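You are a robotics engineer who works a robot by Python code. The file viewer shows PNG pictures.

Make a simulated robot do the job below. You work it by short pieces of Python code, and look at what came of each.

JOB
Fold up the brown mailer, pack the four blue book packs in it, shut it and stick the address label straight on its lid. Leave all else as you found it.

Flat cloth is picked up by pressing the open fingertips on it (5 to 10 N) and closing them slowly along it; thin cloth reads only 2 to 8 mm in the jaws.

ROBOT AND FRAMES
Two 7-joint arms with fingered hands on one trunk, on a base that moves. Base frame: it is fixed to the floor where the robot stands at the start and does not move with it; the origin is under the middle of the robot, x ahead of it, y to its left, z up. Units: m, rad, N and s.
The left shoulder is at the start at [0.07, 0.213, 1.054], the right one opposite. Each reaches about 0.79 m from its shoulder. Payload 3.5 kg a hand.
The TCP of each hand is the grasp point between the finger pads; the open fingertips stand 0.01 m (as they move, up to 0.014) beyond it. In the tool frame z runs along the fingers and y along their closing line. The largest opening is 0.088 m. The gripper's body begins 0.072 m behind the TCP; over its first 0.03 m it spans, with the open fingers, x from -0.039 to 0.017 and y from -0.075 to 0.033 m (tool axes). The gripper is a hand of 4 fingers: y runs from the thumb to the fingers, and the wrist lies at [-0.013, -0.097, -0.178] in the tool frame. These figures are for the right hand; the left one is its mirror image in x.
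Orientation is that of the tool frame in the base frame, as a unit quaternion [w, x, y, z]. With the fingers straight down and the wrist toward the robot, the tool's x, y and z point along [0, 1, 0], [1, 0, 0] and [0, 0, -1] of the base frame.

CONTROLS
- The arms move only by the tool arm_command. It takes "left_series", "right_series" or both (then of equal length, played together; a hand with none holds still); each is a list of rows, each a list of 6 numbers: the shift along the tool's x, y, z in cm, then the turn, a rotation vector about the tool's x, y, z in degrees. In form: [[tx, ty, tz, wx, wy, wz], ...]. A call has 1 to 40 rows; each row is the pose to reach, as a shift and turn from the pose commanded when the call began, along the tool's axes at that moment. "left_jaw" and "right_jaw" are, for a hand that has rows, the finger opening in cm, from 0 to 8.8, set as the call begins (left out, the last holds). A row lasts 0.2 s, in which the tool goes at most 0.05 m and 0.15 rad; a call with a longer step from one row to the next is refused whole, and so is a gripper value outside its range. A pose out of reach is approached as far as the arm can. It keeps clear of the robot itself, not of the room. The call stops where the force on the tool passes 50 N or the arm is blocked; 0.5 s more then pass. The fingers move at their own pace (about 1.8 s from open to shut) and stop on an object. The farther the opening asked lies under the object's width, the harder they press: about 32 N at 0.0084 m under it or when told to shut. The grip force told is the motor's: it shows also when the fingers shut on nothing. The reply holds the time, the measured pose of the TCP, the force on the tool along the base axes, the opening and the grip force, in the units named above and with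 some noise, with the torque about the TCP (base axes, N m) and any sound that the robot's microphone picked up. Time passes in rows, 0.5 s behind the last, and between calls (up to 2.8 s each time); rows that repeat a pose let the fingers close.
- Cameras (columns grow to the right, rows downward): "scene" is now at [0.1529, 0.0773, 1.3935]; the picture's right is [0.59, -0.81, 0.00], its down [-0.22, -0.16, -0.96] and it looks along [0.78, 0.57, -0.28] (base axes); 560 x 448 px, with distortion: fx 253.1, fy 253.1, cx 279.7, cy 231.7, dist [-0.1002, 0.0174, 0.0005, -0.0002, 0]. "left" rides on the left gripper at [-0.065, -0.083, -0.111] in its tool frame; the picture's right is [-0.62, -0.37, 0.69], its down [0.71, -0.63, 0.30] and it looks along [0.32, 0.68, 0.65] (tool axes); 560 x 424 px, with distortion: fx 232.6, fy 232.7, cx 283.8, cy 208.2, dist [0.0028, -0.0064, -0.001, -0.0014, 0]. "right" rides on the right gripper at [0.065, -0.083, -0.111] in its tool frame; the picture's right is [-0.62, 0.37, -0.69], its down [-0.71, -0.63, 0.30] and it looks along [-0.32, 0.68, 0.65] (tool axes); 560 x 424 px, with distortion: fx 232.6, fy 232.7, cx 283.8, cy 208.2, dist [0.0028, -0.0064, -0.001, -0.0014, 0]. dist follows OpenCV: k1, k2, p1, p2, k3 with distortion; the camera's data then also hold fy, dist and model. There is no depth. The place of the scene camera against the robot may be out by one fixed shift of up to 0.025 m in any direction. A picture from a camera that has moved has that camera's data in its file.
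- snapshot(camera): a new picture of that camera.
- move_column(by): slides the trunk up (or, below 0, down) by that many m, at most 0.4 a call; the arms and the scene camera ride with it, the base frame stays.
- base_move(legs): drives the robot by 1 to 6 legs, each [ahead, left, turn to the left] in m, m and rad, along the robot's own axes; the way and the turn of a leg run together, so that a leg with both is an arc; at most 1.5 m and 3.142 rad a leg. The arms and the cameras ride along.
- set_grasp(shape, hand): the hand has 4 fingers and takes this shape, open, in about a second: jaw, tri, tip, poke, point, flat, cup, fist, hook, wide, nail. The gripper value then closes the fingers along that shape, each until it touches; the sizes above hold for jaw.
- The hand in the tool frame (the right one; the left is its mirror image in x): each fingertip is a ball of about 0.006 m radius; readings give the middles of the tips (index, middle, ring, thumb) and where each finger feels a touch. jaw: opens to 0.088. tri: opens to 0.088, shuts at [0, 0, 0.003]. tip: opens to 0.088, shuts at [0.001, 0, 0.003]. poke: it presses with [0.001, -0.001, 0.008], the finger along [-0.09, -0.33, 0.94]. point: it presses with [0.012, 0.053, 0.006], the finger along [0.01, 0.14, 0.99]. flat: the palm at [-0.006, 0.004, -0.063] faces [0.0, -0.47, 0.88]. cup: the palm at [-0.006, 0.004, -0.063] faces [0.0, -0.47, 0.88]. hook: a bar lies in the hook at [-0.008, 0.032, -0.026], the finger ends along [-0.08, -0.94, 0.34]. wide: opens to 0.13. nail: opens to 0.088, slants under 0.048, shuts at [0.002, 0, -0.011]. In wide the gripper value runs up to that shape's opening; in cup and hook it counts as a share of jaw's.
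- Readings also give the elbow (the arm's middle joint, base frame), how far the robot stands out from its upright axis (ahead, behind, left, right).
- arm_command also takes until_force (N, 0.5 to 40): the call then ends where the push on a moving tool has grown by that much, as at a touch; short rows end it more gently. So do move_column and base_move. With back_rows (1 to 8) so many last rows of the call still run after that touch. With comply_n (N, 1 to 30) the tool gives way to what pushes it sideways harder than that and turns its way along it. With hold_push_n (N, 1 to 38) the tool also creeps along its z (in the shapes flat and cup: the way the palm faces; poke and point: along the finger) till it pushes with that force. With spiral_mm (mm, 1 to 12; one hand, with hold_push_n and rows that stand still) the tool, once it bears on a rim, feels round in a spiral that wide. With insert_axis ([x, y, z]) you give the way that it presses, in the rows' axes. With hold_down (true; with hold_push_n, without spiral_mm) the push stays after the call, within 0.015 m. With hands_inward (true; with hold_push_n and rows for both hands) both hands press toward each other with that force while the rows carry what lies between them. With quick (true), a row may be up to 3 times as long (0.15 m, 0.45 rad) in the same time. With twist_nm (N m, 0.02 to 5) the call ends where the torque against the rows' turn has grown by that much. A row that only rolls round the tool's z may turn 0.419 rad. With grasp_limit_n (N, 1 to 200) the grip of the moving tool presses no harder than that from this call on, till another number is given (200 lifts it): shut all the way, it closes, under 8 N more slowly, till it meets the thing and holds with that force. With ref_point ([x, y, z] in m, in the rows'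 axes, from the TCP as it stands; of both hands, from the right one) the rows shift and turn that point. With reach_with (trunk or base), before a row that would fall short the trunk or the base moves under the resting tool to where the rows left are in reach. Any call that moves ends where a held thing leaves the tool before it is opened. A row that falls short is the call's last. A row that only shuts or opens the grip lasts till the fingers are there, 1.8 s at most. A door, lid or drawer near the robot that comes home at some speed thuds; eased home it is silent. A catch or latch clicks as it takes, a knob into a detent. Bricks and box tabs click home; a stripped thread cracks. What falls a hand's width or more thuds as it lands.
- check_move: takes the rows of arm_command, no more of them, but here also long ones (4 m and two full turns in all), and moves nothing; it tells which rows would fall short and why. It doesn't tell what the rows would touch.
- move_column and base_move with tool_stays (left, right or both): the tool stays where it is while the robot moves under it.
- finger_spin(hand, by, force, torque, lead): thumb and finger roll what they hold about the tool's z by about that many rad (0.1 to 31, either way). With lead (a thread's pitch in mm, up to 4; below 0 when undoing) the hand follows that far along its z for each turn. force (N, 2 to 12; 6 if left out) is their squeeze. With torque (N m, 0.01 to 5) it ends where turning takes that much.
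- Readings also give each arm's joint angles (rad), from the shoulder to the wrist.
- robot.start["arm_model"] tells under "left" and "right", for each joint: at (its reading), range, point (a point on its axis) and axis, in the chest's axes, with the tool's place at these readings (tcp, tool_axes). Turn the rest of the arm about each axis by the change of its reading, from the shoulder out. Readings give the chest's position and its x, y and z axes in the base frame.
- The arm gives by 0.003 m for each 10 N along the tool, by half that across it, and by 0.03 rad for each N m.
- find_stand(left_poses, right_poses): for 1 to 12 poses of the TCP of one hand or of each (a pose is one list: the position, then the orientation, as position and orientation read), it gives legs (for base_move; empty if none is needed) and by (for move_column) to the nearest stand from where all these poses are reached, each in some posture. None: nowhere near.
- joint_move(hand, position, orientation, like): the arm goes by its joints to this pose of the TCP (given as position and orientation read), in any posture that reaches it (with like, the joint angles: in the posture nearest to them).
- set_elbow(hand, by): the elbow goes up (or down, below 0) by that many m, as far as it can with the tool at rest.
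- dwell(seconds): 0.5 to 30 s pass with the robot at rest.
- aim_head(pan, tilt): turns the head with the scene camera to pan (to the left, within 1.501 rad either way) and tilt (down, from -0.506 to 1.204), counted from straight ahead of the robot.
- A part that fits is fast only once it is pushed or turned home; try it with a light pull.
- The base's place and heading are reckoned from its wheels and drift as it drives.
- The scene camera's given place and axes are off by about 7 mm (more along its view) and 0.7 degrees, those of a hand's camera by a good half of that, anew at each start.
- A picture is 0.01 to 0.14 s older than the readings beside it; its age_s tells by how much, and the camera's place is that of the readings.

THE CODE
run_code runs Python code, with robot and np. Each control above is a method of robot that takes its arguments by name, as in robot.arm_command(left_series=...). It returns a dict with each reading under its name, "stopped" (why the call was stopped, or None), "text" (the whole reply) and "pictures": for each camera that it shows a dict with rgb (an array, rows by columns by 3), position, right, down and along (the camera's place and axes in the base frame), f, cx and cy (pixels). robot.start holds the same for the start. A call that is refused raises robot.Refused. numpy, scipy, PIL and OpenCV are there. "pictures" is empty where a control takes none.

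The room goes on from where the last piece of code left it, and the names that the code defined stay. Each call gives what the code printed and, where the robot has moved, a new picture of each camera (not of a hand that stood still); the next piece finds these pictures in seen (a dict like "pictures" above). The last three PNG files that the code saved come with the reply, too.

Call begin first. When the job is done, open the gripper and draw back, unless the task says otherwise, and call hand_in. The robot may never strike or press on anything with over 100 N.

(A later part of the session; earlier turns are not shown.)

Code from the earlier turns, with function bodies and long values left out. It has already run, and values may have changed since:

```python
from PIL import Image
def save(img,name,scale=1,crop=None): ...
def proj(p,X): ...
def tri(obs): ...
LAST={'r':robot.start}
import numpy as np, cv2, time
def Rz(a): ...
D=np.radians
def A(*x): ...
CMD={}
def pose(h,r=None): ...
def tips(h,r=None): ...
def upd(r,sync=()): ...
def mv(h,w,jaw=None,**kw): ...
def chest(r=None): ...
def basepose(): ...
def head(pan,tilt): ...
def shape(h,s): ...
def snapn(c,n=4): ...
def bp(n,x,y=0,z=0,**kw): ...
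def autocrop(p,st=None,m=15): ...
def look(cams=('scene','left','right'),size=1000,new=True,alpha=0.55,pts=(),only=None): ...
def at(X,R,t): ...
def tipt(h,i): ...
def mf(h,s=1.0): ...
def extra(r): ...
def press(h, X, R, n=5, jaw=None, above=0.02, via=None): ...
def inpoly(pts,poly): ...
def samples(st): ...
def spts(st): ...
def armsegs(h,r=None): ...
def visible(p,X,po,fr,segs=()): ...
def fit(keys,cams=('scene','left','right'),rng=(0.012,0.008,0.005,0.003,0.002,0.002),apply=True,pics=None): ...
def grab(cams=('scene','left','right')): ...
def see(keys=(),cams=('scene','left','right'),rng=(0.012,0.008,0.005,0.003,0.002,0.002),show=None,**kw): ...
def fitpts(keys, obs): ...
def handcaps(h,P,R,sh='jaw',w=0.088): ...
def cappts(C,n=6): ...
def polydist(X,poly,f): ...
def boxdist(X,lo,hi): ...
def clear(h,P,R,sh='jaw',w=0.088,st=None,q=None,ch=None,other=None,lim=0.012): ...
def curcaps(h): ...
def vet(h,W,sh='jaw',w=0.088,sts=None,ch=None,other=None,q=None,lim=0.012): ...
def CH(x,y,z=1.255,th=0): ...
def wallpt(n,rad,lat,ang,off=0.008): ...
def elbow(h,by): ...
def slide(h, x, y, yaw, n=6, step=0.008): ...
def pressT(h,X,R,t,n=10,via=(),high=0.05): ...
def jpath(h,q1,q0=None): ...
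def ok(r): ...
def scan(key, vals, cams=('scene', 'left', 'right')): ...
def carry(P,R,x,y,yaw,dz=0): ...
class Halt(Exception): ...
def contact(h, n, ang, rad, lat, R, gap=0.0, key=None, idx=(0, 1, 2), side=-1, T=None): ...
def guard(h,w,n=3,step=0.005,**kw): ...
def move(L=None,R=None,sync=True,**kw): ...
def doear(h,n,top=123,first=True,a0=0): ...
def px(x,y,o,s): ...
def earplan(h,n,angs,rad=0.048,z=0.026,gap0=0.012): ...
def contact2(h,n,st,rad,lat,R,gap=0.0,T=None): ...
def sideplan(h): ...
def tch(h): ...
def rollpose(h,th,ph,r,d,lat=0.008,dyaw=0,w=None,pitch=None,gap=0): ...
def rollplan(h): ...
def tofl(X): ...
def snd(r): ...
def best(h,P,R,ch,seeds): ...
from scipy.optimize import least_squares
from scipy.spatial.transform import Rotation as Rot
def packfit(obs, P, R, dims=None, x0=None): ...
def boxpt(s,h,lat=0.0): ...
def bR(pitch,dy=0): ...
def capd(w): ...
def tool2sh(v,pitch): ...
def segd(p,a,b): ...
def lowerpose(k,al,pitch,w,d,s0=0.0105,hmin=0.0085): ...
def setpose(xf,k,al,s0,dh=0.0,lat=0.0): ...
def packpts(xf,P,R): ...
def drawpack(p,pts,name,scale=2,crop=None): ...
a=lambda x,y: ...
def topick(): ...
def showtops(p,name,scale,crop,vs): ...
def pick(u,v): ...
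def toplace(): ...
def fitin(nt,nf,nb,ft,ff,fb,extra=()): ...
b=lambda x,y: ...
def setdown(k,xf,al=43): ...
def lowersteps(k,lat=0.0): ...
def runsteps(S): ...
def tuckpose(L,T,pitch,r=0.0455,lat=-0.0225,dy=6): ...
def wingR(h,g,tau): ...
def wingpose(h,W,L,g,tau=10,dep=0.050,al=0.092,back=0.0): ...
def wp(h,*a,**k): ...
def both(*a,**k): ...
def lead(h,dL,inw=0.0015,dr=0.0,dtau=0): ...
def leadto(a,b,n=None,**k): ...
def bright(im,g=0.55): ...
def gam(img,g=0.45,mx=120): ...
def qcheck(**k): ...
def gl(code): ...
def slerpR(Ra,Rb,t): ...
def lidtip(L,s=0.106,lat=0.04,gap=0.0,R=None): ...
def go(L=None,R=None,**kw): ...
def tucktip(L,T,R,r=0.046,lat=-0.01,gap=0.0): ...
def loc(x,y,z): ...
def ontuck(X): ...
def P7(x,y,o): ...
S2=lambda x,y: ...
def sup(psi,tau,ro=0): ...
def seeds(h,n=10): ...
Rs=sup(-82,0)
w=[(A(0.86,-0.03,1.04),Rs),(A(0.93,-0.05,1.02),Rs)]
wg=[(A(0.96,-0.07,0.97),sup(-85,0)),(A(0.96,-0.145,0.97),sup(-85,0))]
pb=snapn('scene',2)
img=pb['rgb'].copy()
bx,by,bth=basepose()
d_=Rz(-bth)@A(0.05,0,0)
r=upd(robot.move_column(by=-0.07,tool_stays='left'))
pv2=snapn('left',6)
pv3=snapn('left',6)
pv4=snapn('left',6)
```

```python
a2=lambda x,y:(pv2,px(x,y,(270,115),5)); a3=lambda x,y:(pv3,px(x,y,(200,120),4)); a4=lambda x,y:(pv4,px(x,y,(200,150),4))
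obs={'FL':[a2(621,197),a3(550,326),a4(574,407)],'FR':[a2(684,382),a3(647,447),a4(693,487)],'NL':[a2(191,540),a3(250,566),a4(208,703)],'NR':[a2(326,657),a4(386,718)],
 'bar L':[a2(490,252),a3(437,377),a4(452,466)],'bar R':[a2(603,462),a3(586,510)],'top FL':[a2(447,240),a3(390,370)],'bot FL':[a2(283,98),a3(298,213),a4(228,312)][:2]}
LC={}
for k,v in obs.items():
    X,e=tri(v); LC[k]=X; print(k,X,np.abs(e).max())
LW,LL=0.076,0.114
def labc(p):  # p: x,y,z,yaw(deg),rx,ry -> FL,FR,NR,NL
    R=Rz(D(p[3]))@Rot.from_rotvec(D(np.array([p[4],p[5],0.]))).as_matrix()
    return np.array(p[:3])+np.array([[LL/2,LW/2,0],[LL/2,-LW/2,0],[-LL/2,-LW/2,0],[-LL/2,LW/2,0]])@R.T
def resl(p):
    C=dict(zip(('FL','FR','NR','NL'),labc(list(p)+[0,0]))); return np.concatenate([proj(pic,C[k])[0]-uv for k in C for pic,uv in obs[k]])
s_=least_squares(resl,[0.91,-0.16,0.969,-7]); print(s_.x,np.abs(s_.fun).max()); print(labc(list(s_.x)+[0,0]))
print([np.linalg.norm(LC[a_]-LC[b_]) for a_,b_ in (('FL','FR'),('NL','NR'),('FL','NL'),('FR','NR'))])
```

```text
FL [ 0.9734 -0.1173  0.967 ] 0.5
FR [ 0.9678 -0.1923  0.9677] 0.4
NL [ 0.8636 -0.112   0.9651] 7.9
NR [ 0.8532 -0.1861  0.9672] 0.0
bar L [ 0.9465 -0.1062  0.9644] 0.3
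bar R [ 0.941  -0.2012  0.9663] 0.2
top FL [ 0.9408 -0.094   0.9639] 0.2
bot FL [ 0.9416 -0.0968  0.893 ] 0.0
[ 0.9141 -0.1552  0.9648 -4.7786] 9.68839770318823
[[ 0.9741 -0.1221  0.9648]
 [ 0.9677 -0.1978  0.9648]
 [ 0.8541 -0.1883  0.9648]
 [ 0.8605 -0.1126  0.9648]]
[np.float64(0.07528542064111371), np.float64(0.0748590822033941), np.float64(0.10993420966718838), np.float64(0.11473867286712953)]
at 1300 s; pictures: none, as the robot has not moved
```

```python
obs['NL']=[obs['NL'][0],obs['NL'][2]]
s_=least_squares(resl,[0.91,-0.16,0.969,-7]); print(s_.x,np.abs(s_.fun).max()); LAB=list(s_.x)+[0,0]; print(labc(LAB))
go(L=[(A(0.955,-0.045,0.985),sup(-90,0))],hold=1)
r=shape('left','tip')
r=mv('left',CMD['left'],jaw=2.4,hold=8)
r=upd(robot.dwell(seconds=1)); print(r['left_fingertips'])
ps=snapn('scene',8); uv=proj(ps,pose('left')[0])[0]; x0,y0=int(uv[0])-50,int(uv[1])-35
save(ps['rgb'],'s.png',9,(x0,y0,x0+110,y0+90))
pl=snapn('left',4); save(gam(pl['rgb'],0.6,180),'l.png',4,(150,140,400,360))
```

```text
[ 0.9137 -0.1507  0.9674 -4.1099] 0.7087797597015992
[[ 0.9733 -0.1169  0.9674]
 [ 0.9678 -0.1927  0.9674]
 [ 0.8541 -0.1846  0.9674]
 [ 0.8595 -0.1087  0.9674]]
L [ 0.9544 -0.0456  0.9865] F [-0.3  0.3  0.4] w 0.0277 gf 0.0 err [-0.6 -0.6  1.5] 0.3deg q [ 1.83  1.09  0.4   0.75 -0.67 -1.14  1.94]
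   {'stops so far': 1}
L [ 0.9544 -0.0452  0.9864] F [ 0.4 -0.2 -0.4] w 0.025 gf 0.1 err [ 0.   0.3 -0.1] 0.1deg q [ 1.83  1.09  0.4   0.75 -0.67 -1.14  1.94]
   {'stops so far': 1}
[[-0.0001, 0.017, 0.0025], [0.0061, -0.0024, -0.0389], [0.0211, -0.0059, -0.0465], [0.0, -0.0187, 0.0016]]
at 1306 s; pictures: scene, left, s.png, l.png
```

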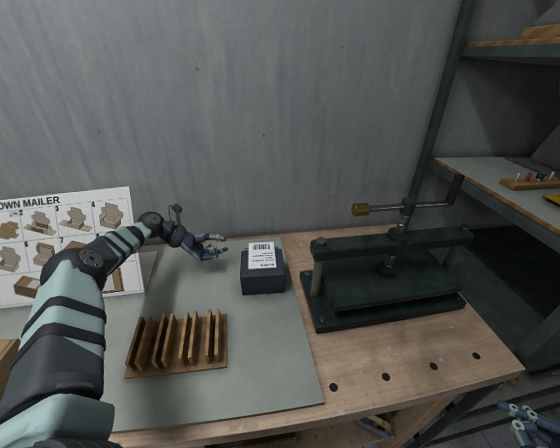

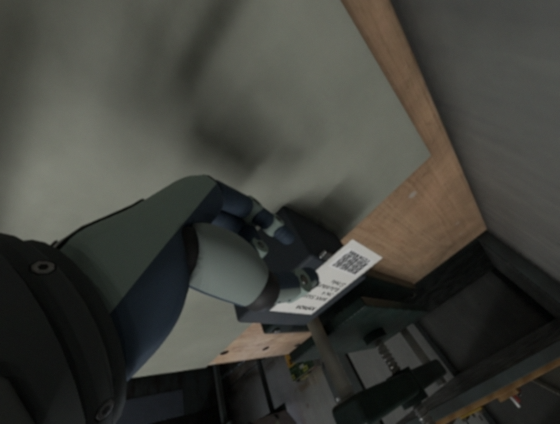

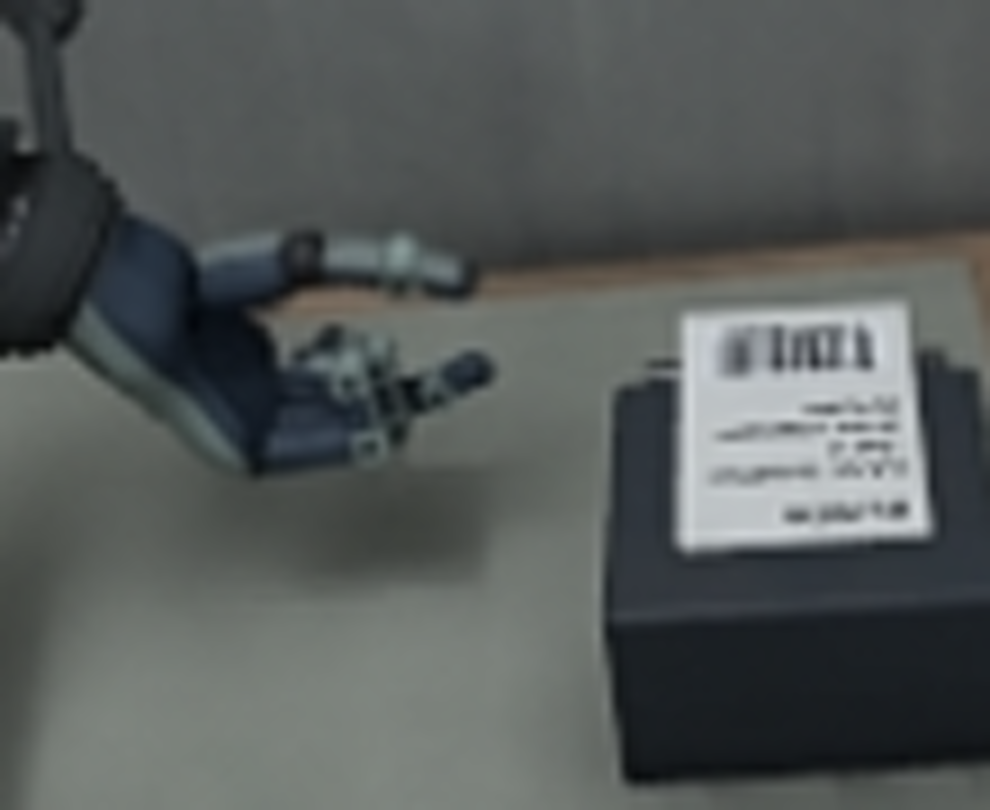

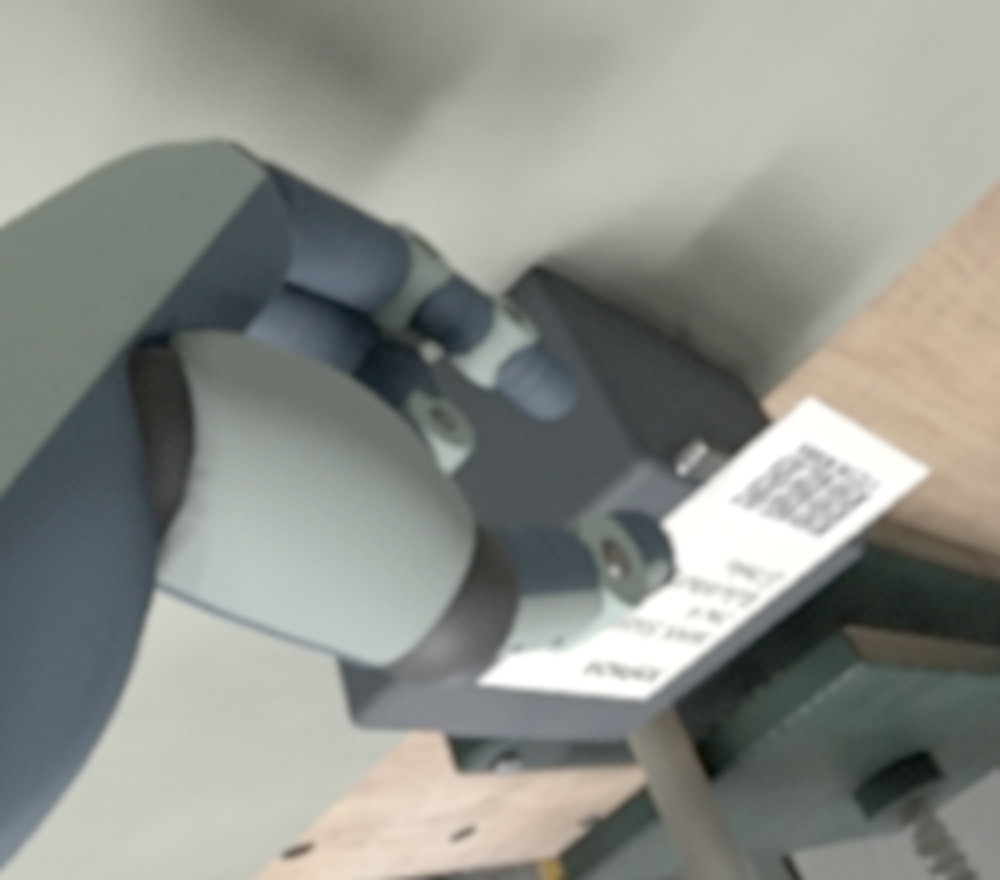

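```python
def labpt(a_,b_,c_=0,p=None):
    p=LAB if p is None else p
    R=Rz(D(p[3]))@Rot.from_rotvec(D(np.array([p[4],p[5],0.]))).as_matrix(); return np.array(p[:3])+R@A(a_,b_,c_)
Xp=labpt(LL/2-0.011,LW/2-0.015); print(Xp)
TP=A(0,-0.0008,0.0025)
ql=np.array(LAST['r']['left_joint angles']); bx,by,bth=basepose()
for st in ((0,0,0,0),(0.015,0,-10,0),(0.02,0,-15,-0.03),(0.02,0.04,-15,-0.03)):
    ch=CH(bx+st[0],by+st[1],chest()[0][2]+st[3],bth+D(st[2]))
    for psi in (-102,-108,-115):
        print(st,psi,end=' '); vet('left',[at(Xp,sup(psi,0),TP)],'tri',w=0.024,lim=0.03,ch=ch)
```

```text
[ 0.9612 -0.1311  0.9674]
(0, 0, 0, 0) -102 0 [ 0.962 -0.129  0.967] MISS 0.009 [ 1.4  0.8  1.   0.2 -0.  -1.5  1.4] m0.17 {'rngT|disp': -4, 'rng0|disp': 2, 'midT|disp': 9, 'mid0|disp': 14, 'idxT|disp': 23, 'idx1|disp': 24}
(0, 0, 0, 0) -108 0 [ 0.962 -0.129  0.967] MISS 0.022 [ 1.5  0.8  1.   0.2 -0.  -1.5  1.3] m0.17 {'rngT|disp': -3, 'rng0|disp': 7, 'midT|disp': 9, 'mid0|disp': 17, 'idxT|disp': 23, 'idx1|disp': 25}
(0, 0, 0, 0) -115 0 [ 0.962 -0.129  0.967] MISS 0.037 [ 1.5  0.7  0.9  0.2 -0.  -1.6  1.2] m0.16 {'rngT|disp': -2, 'midT|disp': 10, 'rng0|disp': 12, 'cam|wall': 19, 'mid0|disp': 21, 'idxT|disp': 23}
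(0.015, 0, -10, 0) -102 0 [ 0.962 -0.129  0.967] ok [ 1.6  1.2  0.7  0.6 -0.5 -1.3  1.7] m0.56 {'rngT|disp': -4, 'rng0|disp': 2, 'midT|disp': 9, 'mid0|disp': 14, 'idxT|disp': 23, 'idx1|disp': 24}
(0.015, 0, -10, 0) -108 0 [ 0.962 -0.129  0.967] ok [ 1.4  1.   1.   0.3 -0.2 -1.6  1.4] m0.27 {'rngT|disp': -3, 'rng0|disp': 7, 'midT|disp': 9, 'mid0|disp': 17, 'idxT|disp': 23, 'idx1|disp': 25}
(0.015, 0, -10, 0) -115 0 [ 0.962 -0.129  0.967] MISS 0.014 [ 1.4  1.   1.   0.2 -0.  -1.7  1.2] m0.17 {'rngT|disp': -2, 'midT|disp': 10, 'rng0|disp': 12, 'cam|wall': 19, 'mid0|disp': 21, 'idxT|disp': 23}
(0.02, 0, -15, -0.03) -102 0 [ 0.962 -0.129  0.967] ok [ 1.9  1.3  0.4  0.7 -0.7 -1.3  1.9] m0.65 {'rngT|disp': -4, 'rng0|disp': 2, 'midT|disp': 9, 'mid0|disp': 14, 'idxT|disp': 23, 'idx1|disp': 24}
(0.02, 0, -15, -0.03) -108 0 [ 0.962 -0.129  0.967] ok [ 1.7  1.3  0.7  0.6 -0.4 -1.5  1.6] m0.49 {'rngT|disp': -3, 'rng0|disp': 7, 'midT|disp': 9, 'mid0|disp': 17, 'idxT|disp': 23, 'idx1|disp': 25}
(0.02, 0, -15, -0.03) -115 0 [ 0.962 -0.129  0.967] MISS 0.004 [ 1.5  1.1  0.9  0.2 -0.  -1.8  1.2] m0.19 {'rngT|disp': -2, 'midT|disp': 10, 'rng0|disp': 12, 'cam|wall': 19, 'mid0|disp': 21, 'idxT|disp': 23}
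(0.02, 0.04, -15, -0.03) -102 0 [ 0.962 -0.129  0.967] ok [ 1.9  1.2  0.4  0.7 -0.7 -1.2  1.9] m0.68 {'rngT|disp': -4, 'rng0|disp': 2, 'midT|disp': 9, 'mid0|disp': 14, 'idxT|disp': 23, 'idx1|disp': 24}
(0.02, 0.04, -15, -0.03) -108 0 [ 0.962 -0.129  0.967] ok [ 1.7  1.2  0.7  0.6 -0.5 -1.5  1.7] m0.53 {'rngT|disp': -3, 'rng0|disp': 7, 'midT|disp': 9, 'mid0|disp': 17, 'idxT|disp': 23, 'idx1|disp': 25}
(0.02, 0.04, -15, -0.03) -115 0 [ 0.962 -0.129  0.967] MISS 0.004 [ 1.5  1.   0.9  0.2 -0.1 -1.7  1.3] m0.19 {'rngT|disp': -2, 'midT|disp': 10, 'rng0|disp': 12, 'cam|wall': 19, 'mid0|disp': 21, 'idxT|disp': 23}
at 1306 s; pictures: none, as the robot has not moved
```

```python
d_=Rz(-bth-D(-7.5))@A(0.02,0.02,0)
r=upd(robot.base_move(legs=[[float(d_[0]),float(d_[1]),float(D(-15))]],tool_stays='left')); print(r['stopped'],basepose())
r=upd(robot.move_column(by=-0.02,tool_stays='left')); print(r['stopped'],chest()[0])
for h in ('left','right'): CMD[h]=pose(h); print(h,pose(h)[0],r[h+'_joint angles'])
head(0.85,0.55)
RG=sup(-107,0)
pre=at(Xp+A(0.006,0.04,0),RG,TP)
go(L=[pre],hold=4)
pv5=snapn('left',6)
def drawlab(p,pp,name,scale,crop,g=None,extra=()):
    x0,y0,x1,y1=crop; img=p['rgb'] if g is None else gam(p['rgb'],*g)
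    img=cv2.resize(img[y0:y1,x0:x1],None,fx=scale,fy=scale,interpolation=cv2.INTER_CUBIC)
    tr=lambda X:((proj(p,X)-A(x0,y0)+0.5)*scale-0.5)
    if pp is not None:
        uv=tr(labc(pp)); cv2.polylines(img,[np.round(uv*16).astype(np.int32)],True,(0,255,0),1,cv2.LINE_AA,4)
    for X in extra:
        uv=tr(X)[0]
        if np.all(np.isfinite(uv)): cv2.circle(img,(int(uv[0]),int(uv[1])),4,(255,0,0),1)
    Image.fromarray(img).save(name)
drawlab(pv5,LAB,'l.png',4,(180,160,420,380),(0.7,200),extra=list(tips('left'))+[Xp])
ps=snapn('scene',8); uv=proj(ps,pose('left')[0])[0]; x0,y0=int(uv[0])-50,int(uv[1])-35
drawlab(ps,LAB,'s.png',9,(x0,y0,x0+110,y0+90),extra=list(tips('left')))
```

```text
None [ 0.2202 -0.0305 -0.9731]
None [ 0.2198 -0.0316  1.1339]
left [ 0.9528 -0.051   0.9865] [2.546, 1.246, -0.717, 0.888, -1.237, -0.885, 2.281]
right [ 0.3254 -0.4923  1.0093] [1.203, 1.517, 1.274, 2.477, -0.529, 0.382, -0.6]
L [ 0.9685 -0.0886  0.9663] F [-0.6  0.2  0.3] w 0.025 gf 0.0 err [ 0.5  0.1 -0.3] 0.2deg q [ 1.79  1.3   0.63  0.59 -0.18 -1.51  1.38]
   {'stops so far': 1}
at 1313 s; pictures: scene, right, left, l.png, s.png
```

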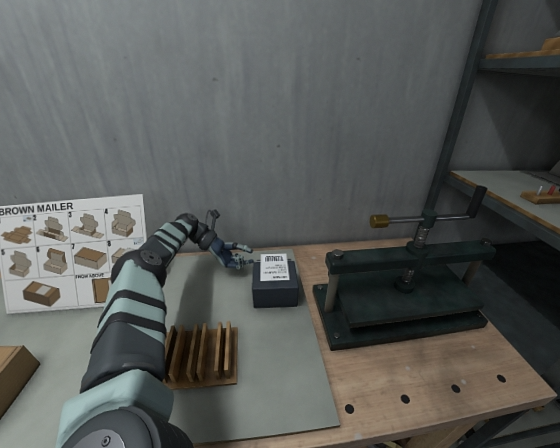

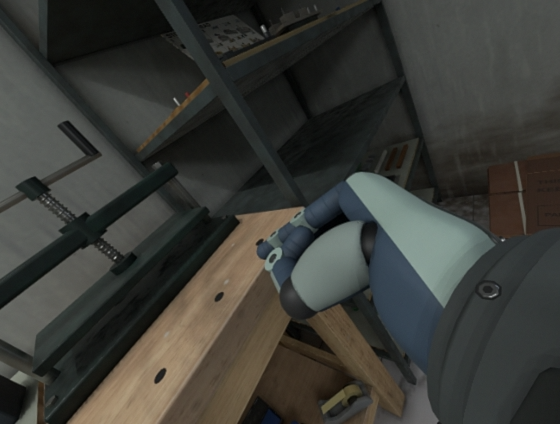

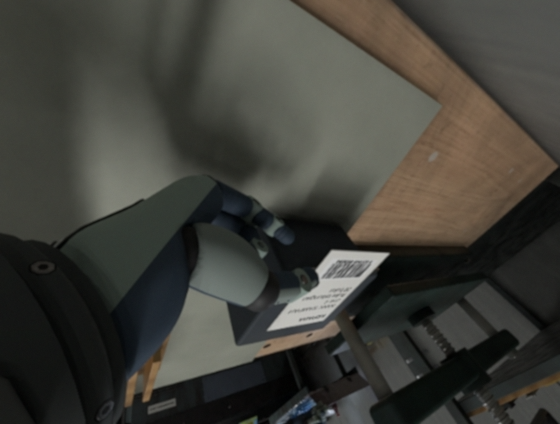

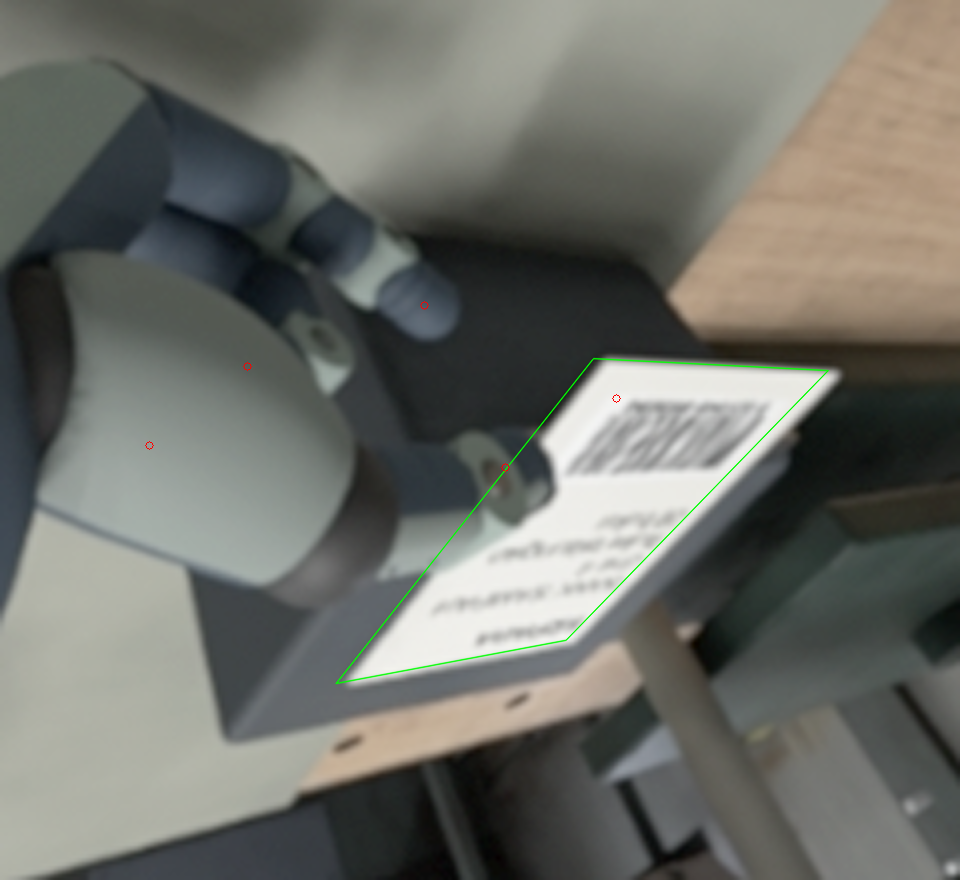

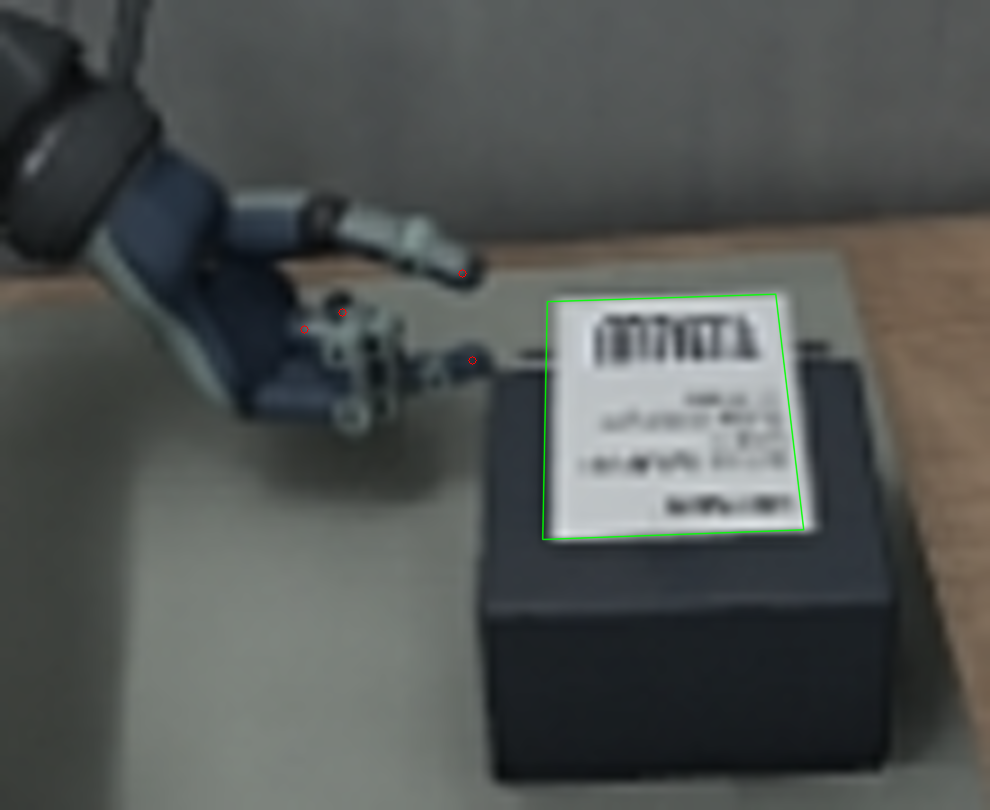

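```python
from scipy.ndimage import map_coordinates as mapc
def labfit(p0,pics,free=(0,1,3),rngs=(5,3,2,1.5),sgn_=1,prior=None,corners=None,verbose=True):
    corners=corners or labc
    p=np.array(p0,float); ts=np.linspace(0.06,0.94,22)
    def ept(pp):
        C=corners(pp); return np.array([[C[i]*(1-t)+C[(i+1)%4]*t for t in ts] for i in range(4)])
    for rg in rngs:
        ob=[]
        for pic in pics:
            g=pic['rgb'][...,2].astype(float)
            E=ept(p); cen=proj(pic,corners(p).mean(0))[0]
            uvs=[proj(pic,E[i]) for i in range(4)]
            vals=[]
            for i in range(4):
                uv=uvs[i]
                if not np.all(np.isfinite(uv)): continue
                d=uv[-1]-uv[0]; n=A(d[1],-d[0])/np.linalg.norm(d)
                if n@(uv.mean(0)-cen)<0: n=-n
                s=np.arange(-rg-1.5,rg+1.51,0.25)
                for j,u in enumerate(uv):
                    if not(3<u[0]<g.shape[1]-4 and 3<u[1]<g.shape[0]-4): continue
                    pr=mapc(g,[u[1]+s*n[1],u[0]+s*n[0]],order=1)
                    gr=sgn_*(pr[:-12]-pr[12:]); gs=sgn_*(pr[4:-8]-pr[8:-4]); k=np.argmax(gs+0.5*gr)
                    if k in(0,len(gr)-1) or gr[k]<18: continue
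                    wv=np.clip(gs[max(0,k-5):k+6],0,None)**2; sk=(s[6:-6][max(0,k-5):k+6]*wv).sum()/wv.sum()
                    vals.append((pic,i,j,u+sk*n,n,pr[k],pr[k+12]))
            if vals:
                top=np.percentile([v[5] for v in vals],75)
                ob+=[v for v in vals if v[5]>0.75*top]
        def rs(x):
            pp=p.copy(); pp[list(free)]=x; E=ept(pp); out=[]
            for pic in pics:
                o=[v for v in ob if v[0] is pic]
                if not o: continue
                uv=proj(pic,np.array([E[v[1],v[2]] for v in o])); out.append(((uv-np.array([v[3] for v in o]))*np.array([v[4] for v in o])).sum(1))
            if prior is not None: out.append((pp-np.array(p0))[list(free)]/np.array(prior)[list(free)])
            return np.concatenate(out)
        s_=least_squares(rs,p[list(free)],loss='cauchy',f_scale=0.5,x_scale=np.array([.001,.001,.001,1,1,1])[list(free)]); p[list(free)]=s_.x
    if verbose: print('labfit',np.round(p,4),'n',len(ob),'med',round(float(np.median(np.abs(s_.fun))),2))
    return list(p)
for pic in (pv2,pv3,pv4): labfit(LAB,[pic],free=(0,1,2,3))
labfit(LAB,[ps])
LAB=labfit(LAB,[pv5]); labfit(LAB,[pv5],free=(0,1,2,3))
Xp=labpt(LL/2-0.0105,LW/2-0.014); print(Xp)
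r=go(L=[at(Xp+A(0.002,0.018,0),RG,TP),at(Xp,RG,TP)],step=0.003,until_force=1.6,sync=False); print(r['stopped'],r.get('left_touch'))
r=upd(robot.dwell(seconds=1)); print(r['left_mean force'],r.get('left_touch'))
pv6=snapn('left',6); LAB=labfit(LAB,[pv6])
drawlab(pv6,LAB,'l.png',4,(180,160,420,380),(0.7,200),extra=list(tips('left'))+[Xp])
ps=snapn('scene',8); uv=proj(ps,pose('left')[0])[0]; x0,y0=int(uv[0])-50,int(uv[1])-35
drawlab(ps,LAB,'s.png',9,(x0,y0,x0+110,y0+90),extra=list(tips('left')))
print(tips('left'))
```

```text
labfit [ 0.9132 -0.15    0.9676 -4.2878  0.      0.    ] n 88 med 0.15
labfit [ 0.9145 -0.1461  0.9704 -4.0575  0.      0.    ] n 54 med 0.03
labfit [ 0.9136 -0.1501  0.9677 -4.3851  0.      0.    ] n 78 med 0.13
labfit [ 0.9133 -0.1537  0.9674 -4.3398  0.      0.    ] n 88 med 0.14
labfit [ 0.913  -0.1565  0.9674 -4.6932  0.      0.    ] n 72 med 0.26
labfit [ 0.9158 -0.1512  0.9695 -4.3693  0.      0.    ] n 79 med 0.1
[ 0.9613 -0.1364  0.9674]
STOPPED: stopped in row 17 (left hand): the force on the tool changed by as much as was asked; the commanded pose now lies on the row's line, as far along as the tool got
L [ 0.9626 -0.1287  0.966 ] F [ 2.3 -0.1 -0.9] w 0.025 gf 0.0 err [0. 0. 0.] 0.0deg q [ 1.88  1.26  0.53  0.7  -0.2  -1.4   1.44]
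   {'left_touch': [None, None, [0.0295, 0.0198, -0.0245], None], 'stops so far': 1}
stopped in row 17 (left hand): the force on the tool changed by as much as was asked; the commanded pose now lies on the row's line, as far along as the tool got [None, None, [0.0295, 0.0198, -0.0245], None]
[0.6, 0.95, -0.49] [None, None, [0.0289, 0.0224, -0.0241], None]
labfit [ 0.9143 -0.1544  0.9674 -4.5546  0.      0.    ] n 72 med 0.29
[[ 0.9614 -0.1297  0.949 ]
 [ 0.9675 -0.0882  0.9683]
 [ 0.9546 -0.0774  0.9709]
 [ 0.9615 -0.1287  0.9847]]
at 1318 s; pictures: scene, left, l.png, s.png
```

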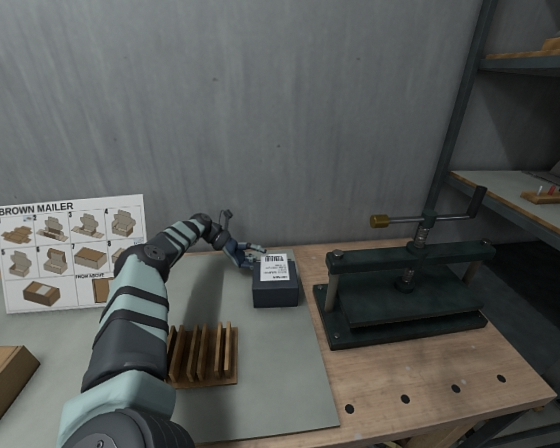

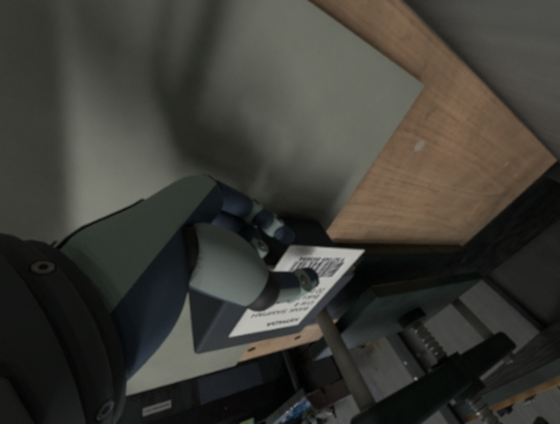

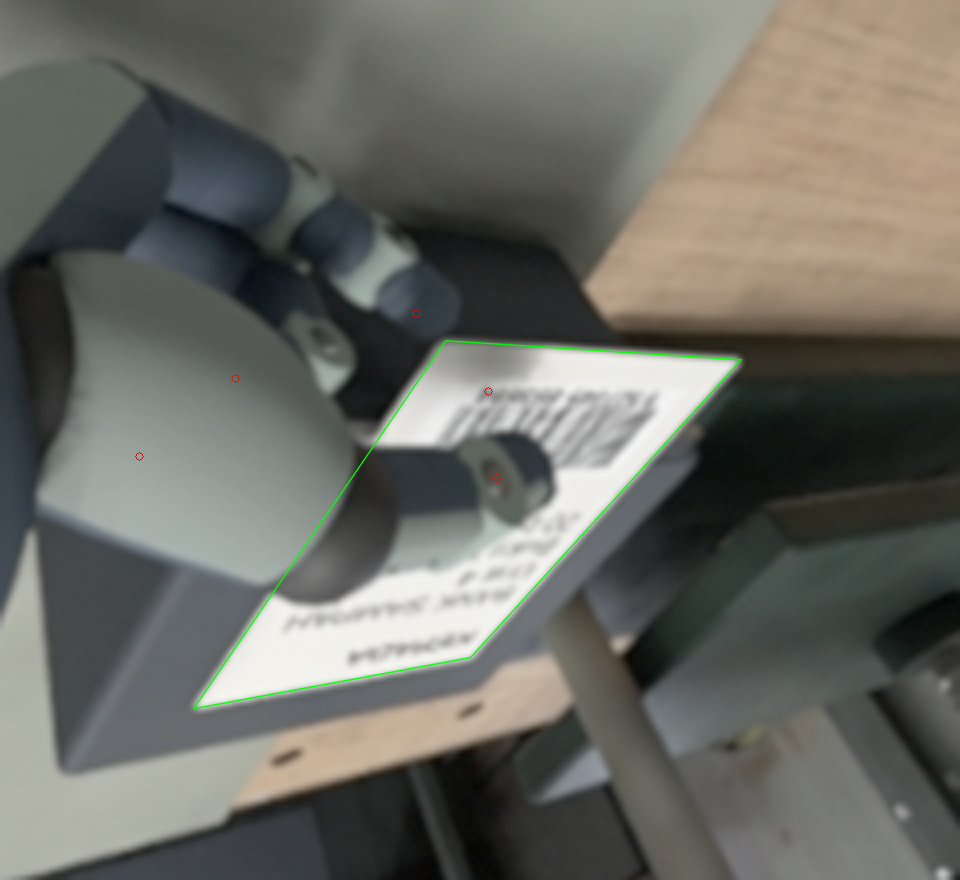

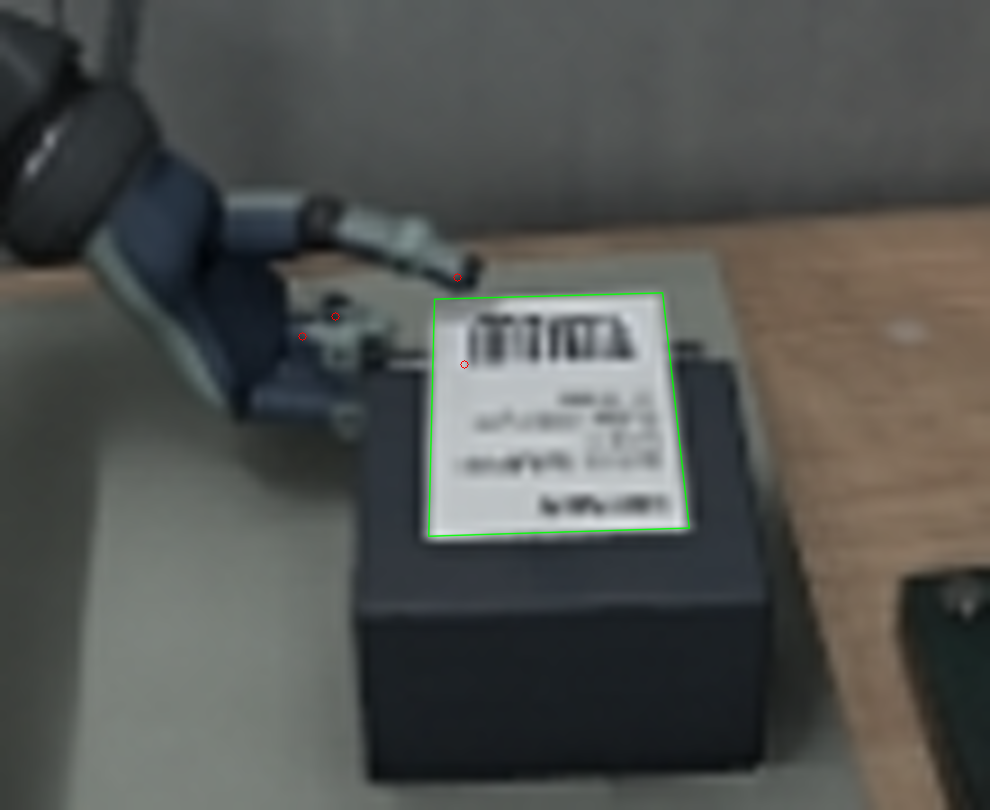

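```python
RG=sup(-113,0)
Xp=labpt(LL/2-0.010,LW/2-0.0125,0.0005); print(Xp)
r=go(L=[at(Xp+A(0.001,0.006,0),RG,TP)],step=0.003,astep=0.03,hold=2,sync=False)
r=go(L=[at(Xp,RG,TP)],step=0.001,until_force=1.6,sync=False); print(r['stopped'],r.get('left_touch'))
r=upd(robot.dwell(seconds=0.7)); print(r['left_mean force'],r.get('left_touch')); print(tips('left'))
pv6=snapn('left',6); LAB=labfit(LAB,[pv6])
Rl_=Rz(D(LAB[3])); print('tips in label',[np.round(Rl_.T@(t-np.array(LAB[:3]))-A(LL/2,LW/2,0),4) for t in tips('left')[[0,3]]])
```

```text
[ 0.9632 -0.1327  0.9679]
L [ 0.9643 -0.1236  0.968 ] F [0.4 0.1 0. ] w 0.025 gf 0.1 err [-0.8  0.7  0.9] 0.0deg q [ 1.45  1.08  0.95  0.2  -0.03 -1.72  1.23]
   {'stops so far': 1}
L [ 0.9653 -0.131   0.9676] F [-0.7 -0.2  0.1] w 0.025 gf 0.1 err [ 1.1 -0.7  0.5] 0.2deg q [ 1.54  1.09  0.87  0.27  0.07 -1.69  1.16]
   {'stops so far': 1}
None None
[0.17, -0.07, -0.29] None
[[ 0.9641 -0.1334  0.9503]
 [ 0.9747 -0.0929  0.9697]
 [ 0.964  -0.0793  0.9732]
 [ 0.9644 -0.1325  0.986 ]]
labfit [ 0.9138 -0.1531  0.9674 -4.1273  0.      0.    ] n 71 med 0.44
tips in label [array([-0.0082, -0.0147, -0.0171]), array([-0.008 , -0.0138,  0.0186])]
at 1322 s; pictures: scene, left
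```

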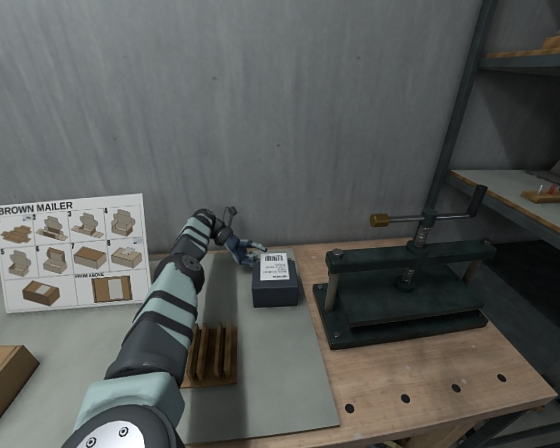

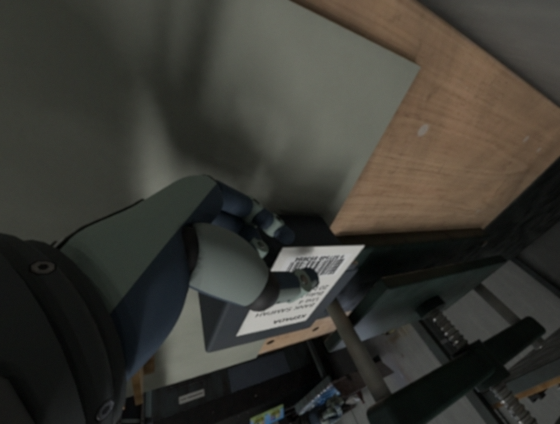

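```python
P_,R_=CMD['left']
r=go(L=[(P_+A(-0.002,0.0005,0),R_)],step=0.002,hold=1,sync=False); print(r.get('left_touch'))
r=move(L=[CMD['left']],lj=0.0,hold=8,grasp_limit_n=10,sync=False)
print(r['left_mean force'],r.get('left_touch'),r['left_fingertips'],snd(r))
pv7=snapn('left',6); LAB2=labfit(LAB,[pv7],free=(0,1,3))
drawlab(pv7,LAB,'l.png',4,(180,160,420,380),(0.7,200),extra=list(tips('left')))
```

```text
L [ 0.9637 -0.129   0.9669] F [ 0.1 -0.6 -0.1] w 0.025 gf 0.1 err [ 1.5  0.9 -0.2] 0.2deg q [ 1.64  1.13  0.79  0.4   0.09 -1.63  1.13]
   {'stops so far': 1}
None
L [ 0.9636 -0.129   0.967 ] F [0.7 0.6 1.4] w 0.0 gf 10.0 err [ 1.4  0.9 -0.1] 0.2deg q [ 1.64  1.13  0.79  0.4   0.09 -1.63  1.14]
   {'left_touch': [[-0.0032, 0.0005, 0.003], None, None, [-0.0008, -0.0004, 0.0035]], 'stops so far': 1}
[0.09, 0.04, 0.6] [[-0.0032, 0.0005, 0.003], None, None, [-0.0008, -0.0004, 0.0035]] [[-0.0041, 0.0037, 0.0032], [0.0074, -0.0017, -0.049], [0.0213, -0.003, -0.0545], [-0.0011, -0.0055, 0.0031]] []
labfit [ 0.9119 -0.1559  0.9674 -5.8908  0.      0.    ] n 42 med 0.18
at 1326 s; pictures: scene, left, l.png
```

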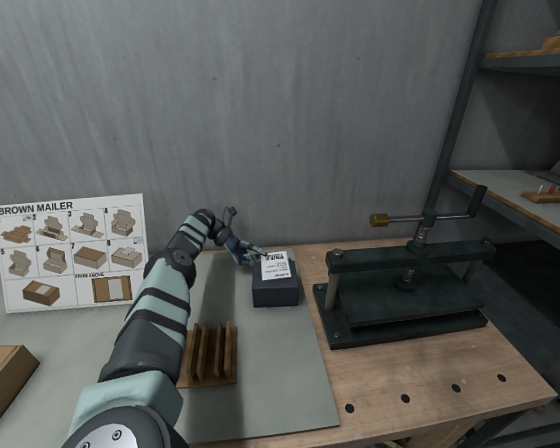

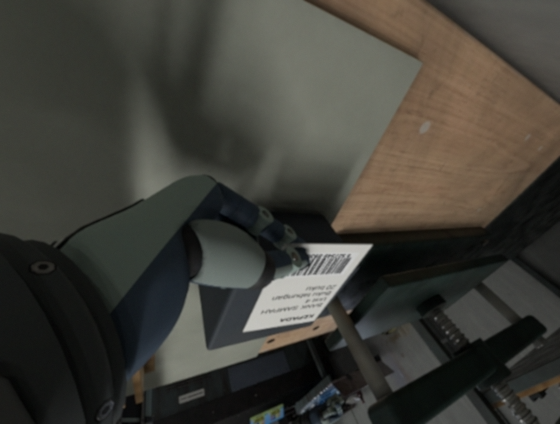

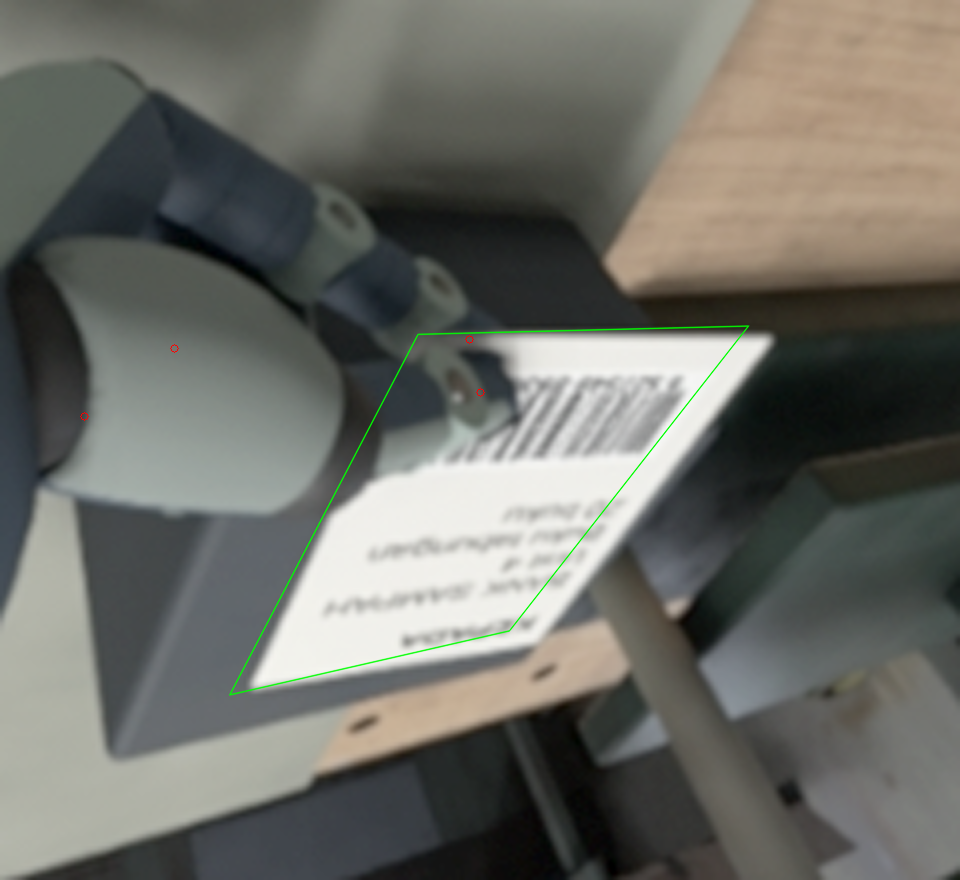

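```python
P_,R_=CMD['left']
r=go(L=[(P_+A(0,0,0.012),R_),(P_+A(-0.004,0.002,0.035),R_)],step=0.003,until_force=4,sync=False); print(r['stopped'],snd(r))
r=upd(robot.dwell(seconds=1)); print(r['left_mean force'],r.get('left_touch'),r['left_fingertips'])
pv8=snapn('left',6); ps=snapn('scene',8)
p0=list(np.array(LAB)+np.array([-0.004,0.0,0.037,0,-5,0]))
LB=labfit(p0,[pv8,ps],free=(0,1,2,3,4,5),rngs=(9,6,4,3,2))
drawlab(pv8,LB,'l.png',4,(180,160,420,380),(0.7,200),extra=list(tips('left')))
uv=proj(ps,pose('left')[0])[0]; x0,y0=int(uv[0])-50,int(uv[1])-35
drawlab(ps,LB,'s.png',9,(x0,y0,x0+110,y0+90),extra=list(tips('left')))
```

```text
L [ 0.9575 -0.1271  1.0006] F [ 0.7 -0.1  0.5] w 0.0 gf 9.9 err [-0.6  0.8 -1.5] 0.2deg q [ 1.94  1.17  0.54  0.56  0.14 -1.58  1.14]
   {'left_touch': [[-0.0008, 0.0017, 0.0032], None, None, [-0.0013, 0.0004, 0.004]], 'stops so far': 1}
None []
[-0.07, -0.19, -0.15] [[-0.0011, 0.0011, 0.003], None, None, [-0.001, -0.0003, 0.0025]] [[-0.0019, 0.0038, 0.0027], [0.0074, -0.0017, -0.049], [0.0213, -0.003, -0.0545], [-0.0003, -0.0031, 0.0018]]
labfit [  0.9093  -0.1519   1.003   -4.4494 -10.2072  -3.1772] n 154 med 0.21
at 1330 s; pictures: scene, left, l.png, s.png
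```

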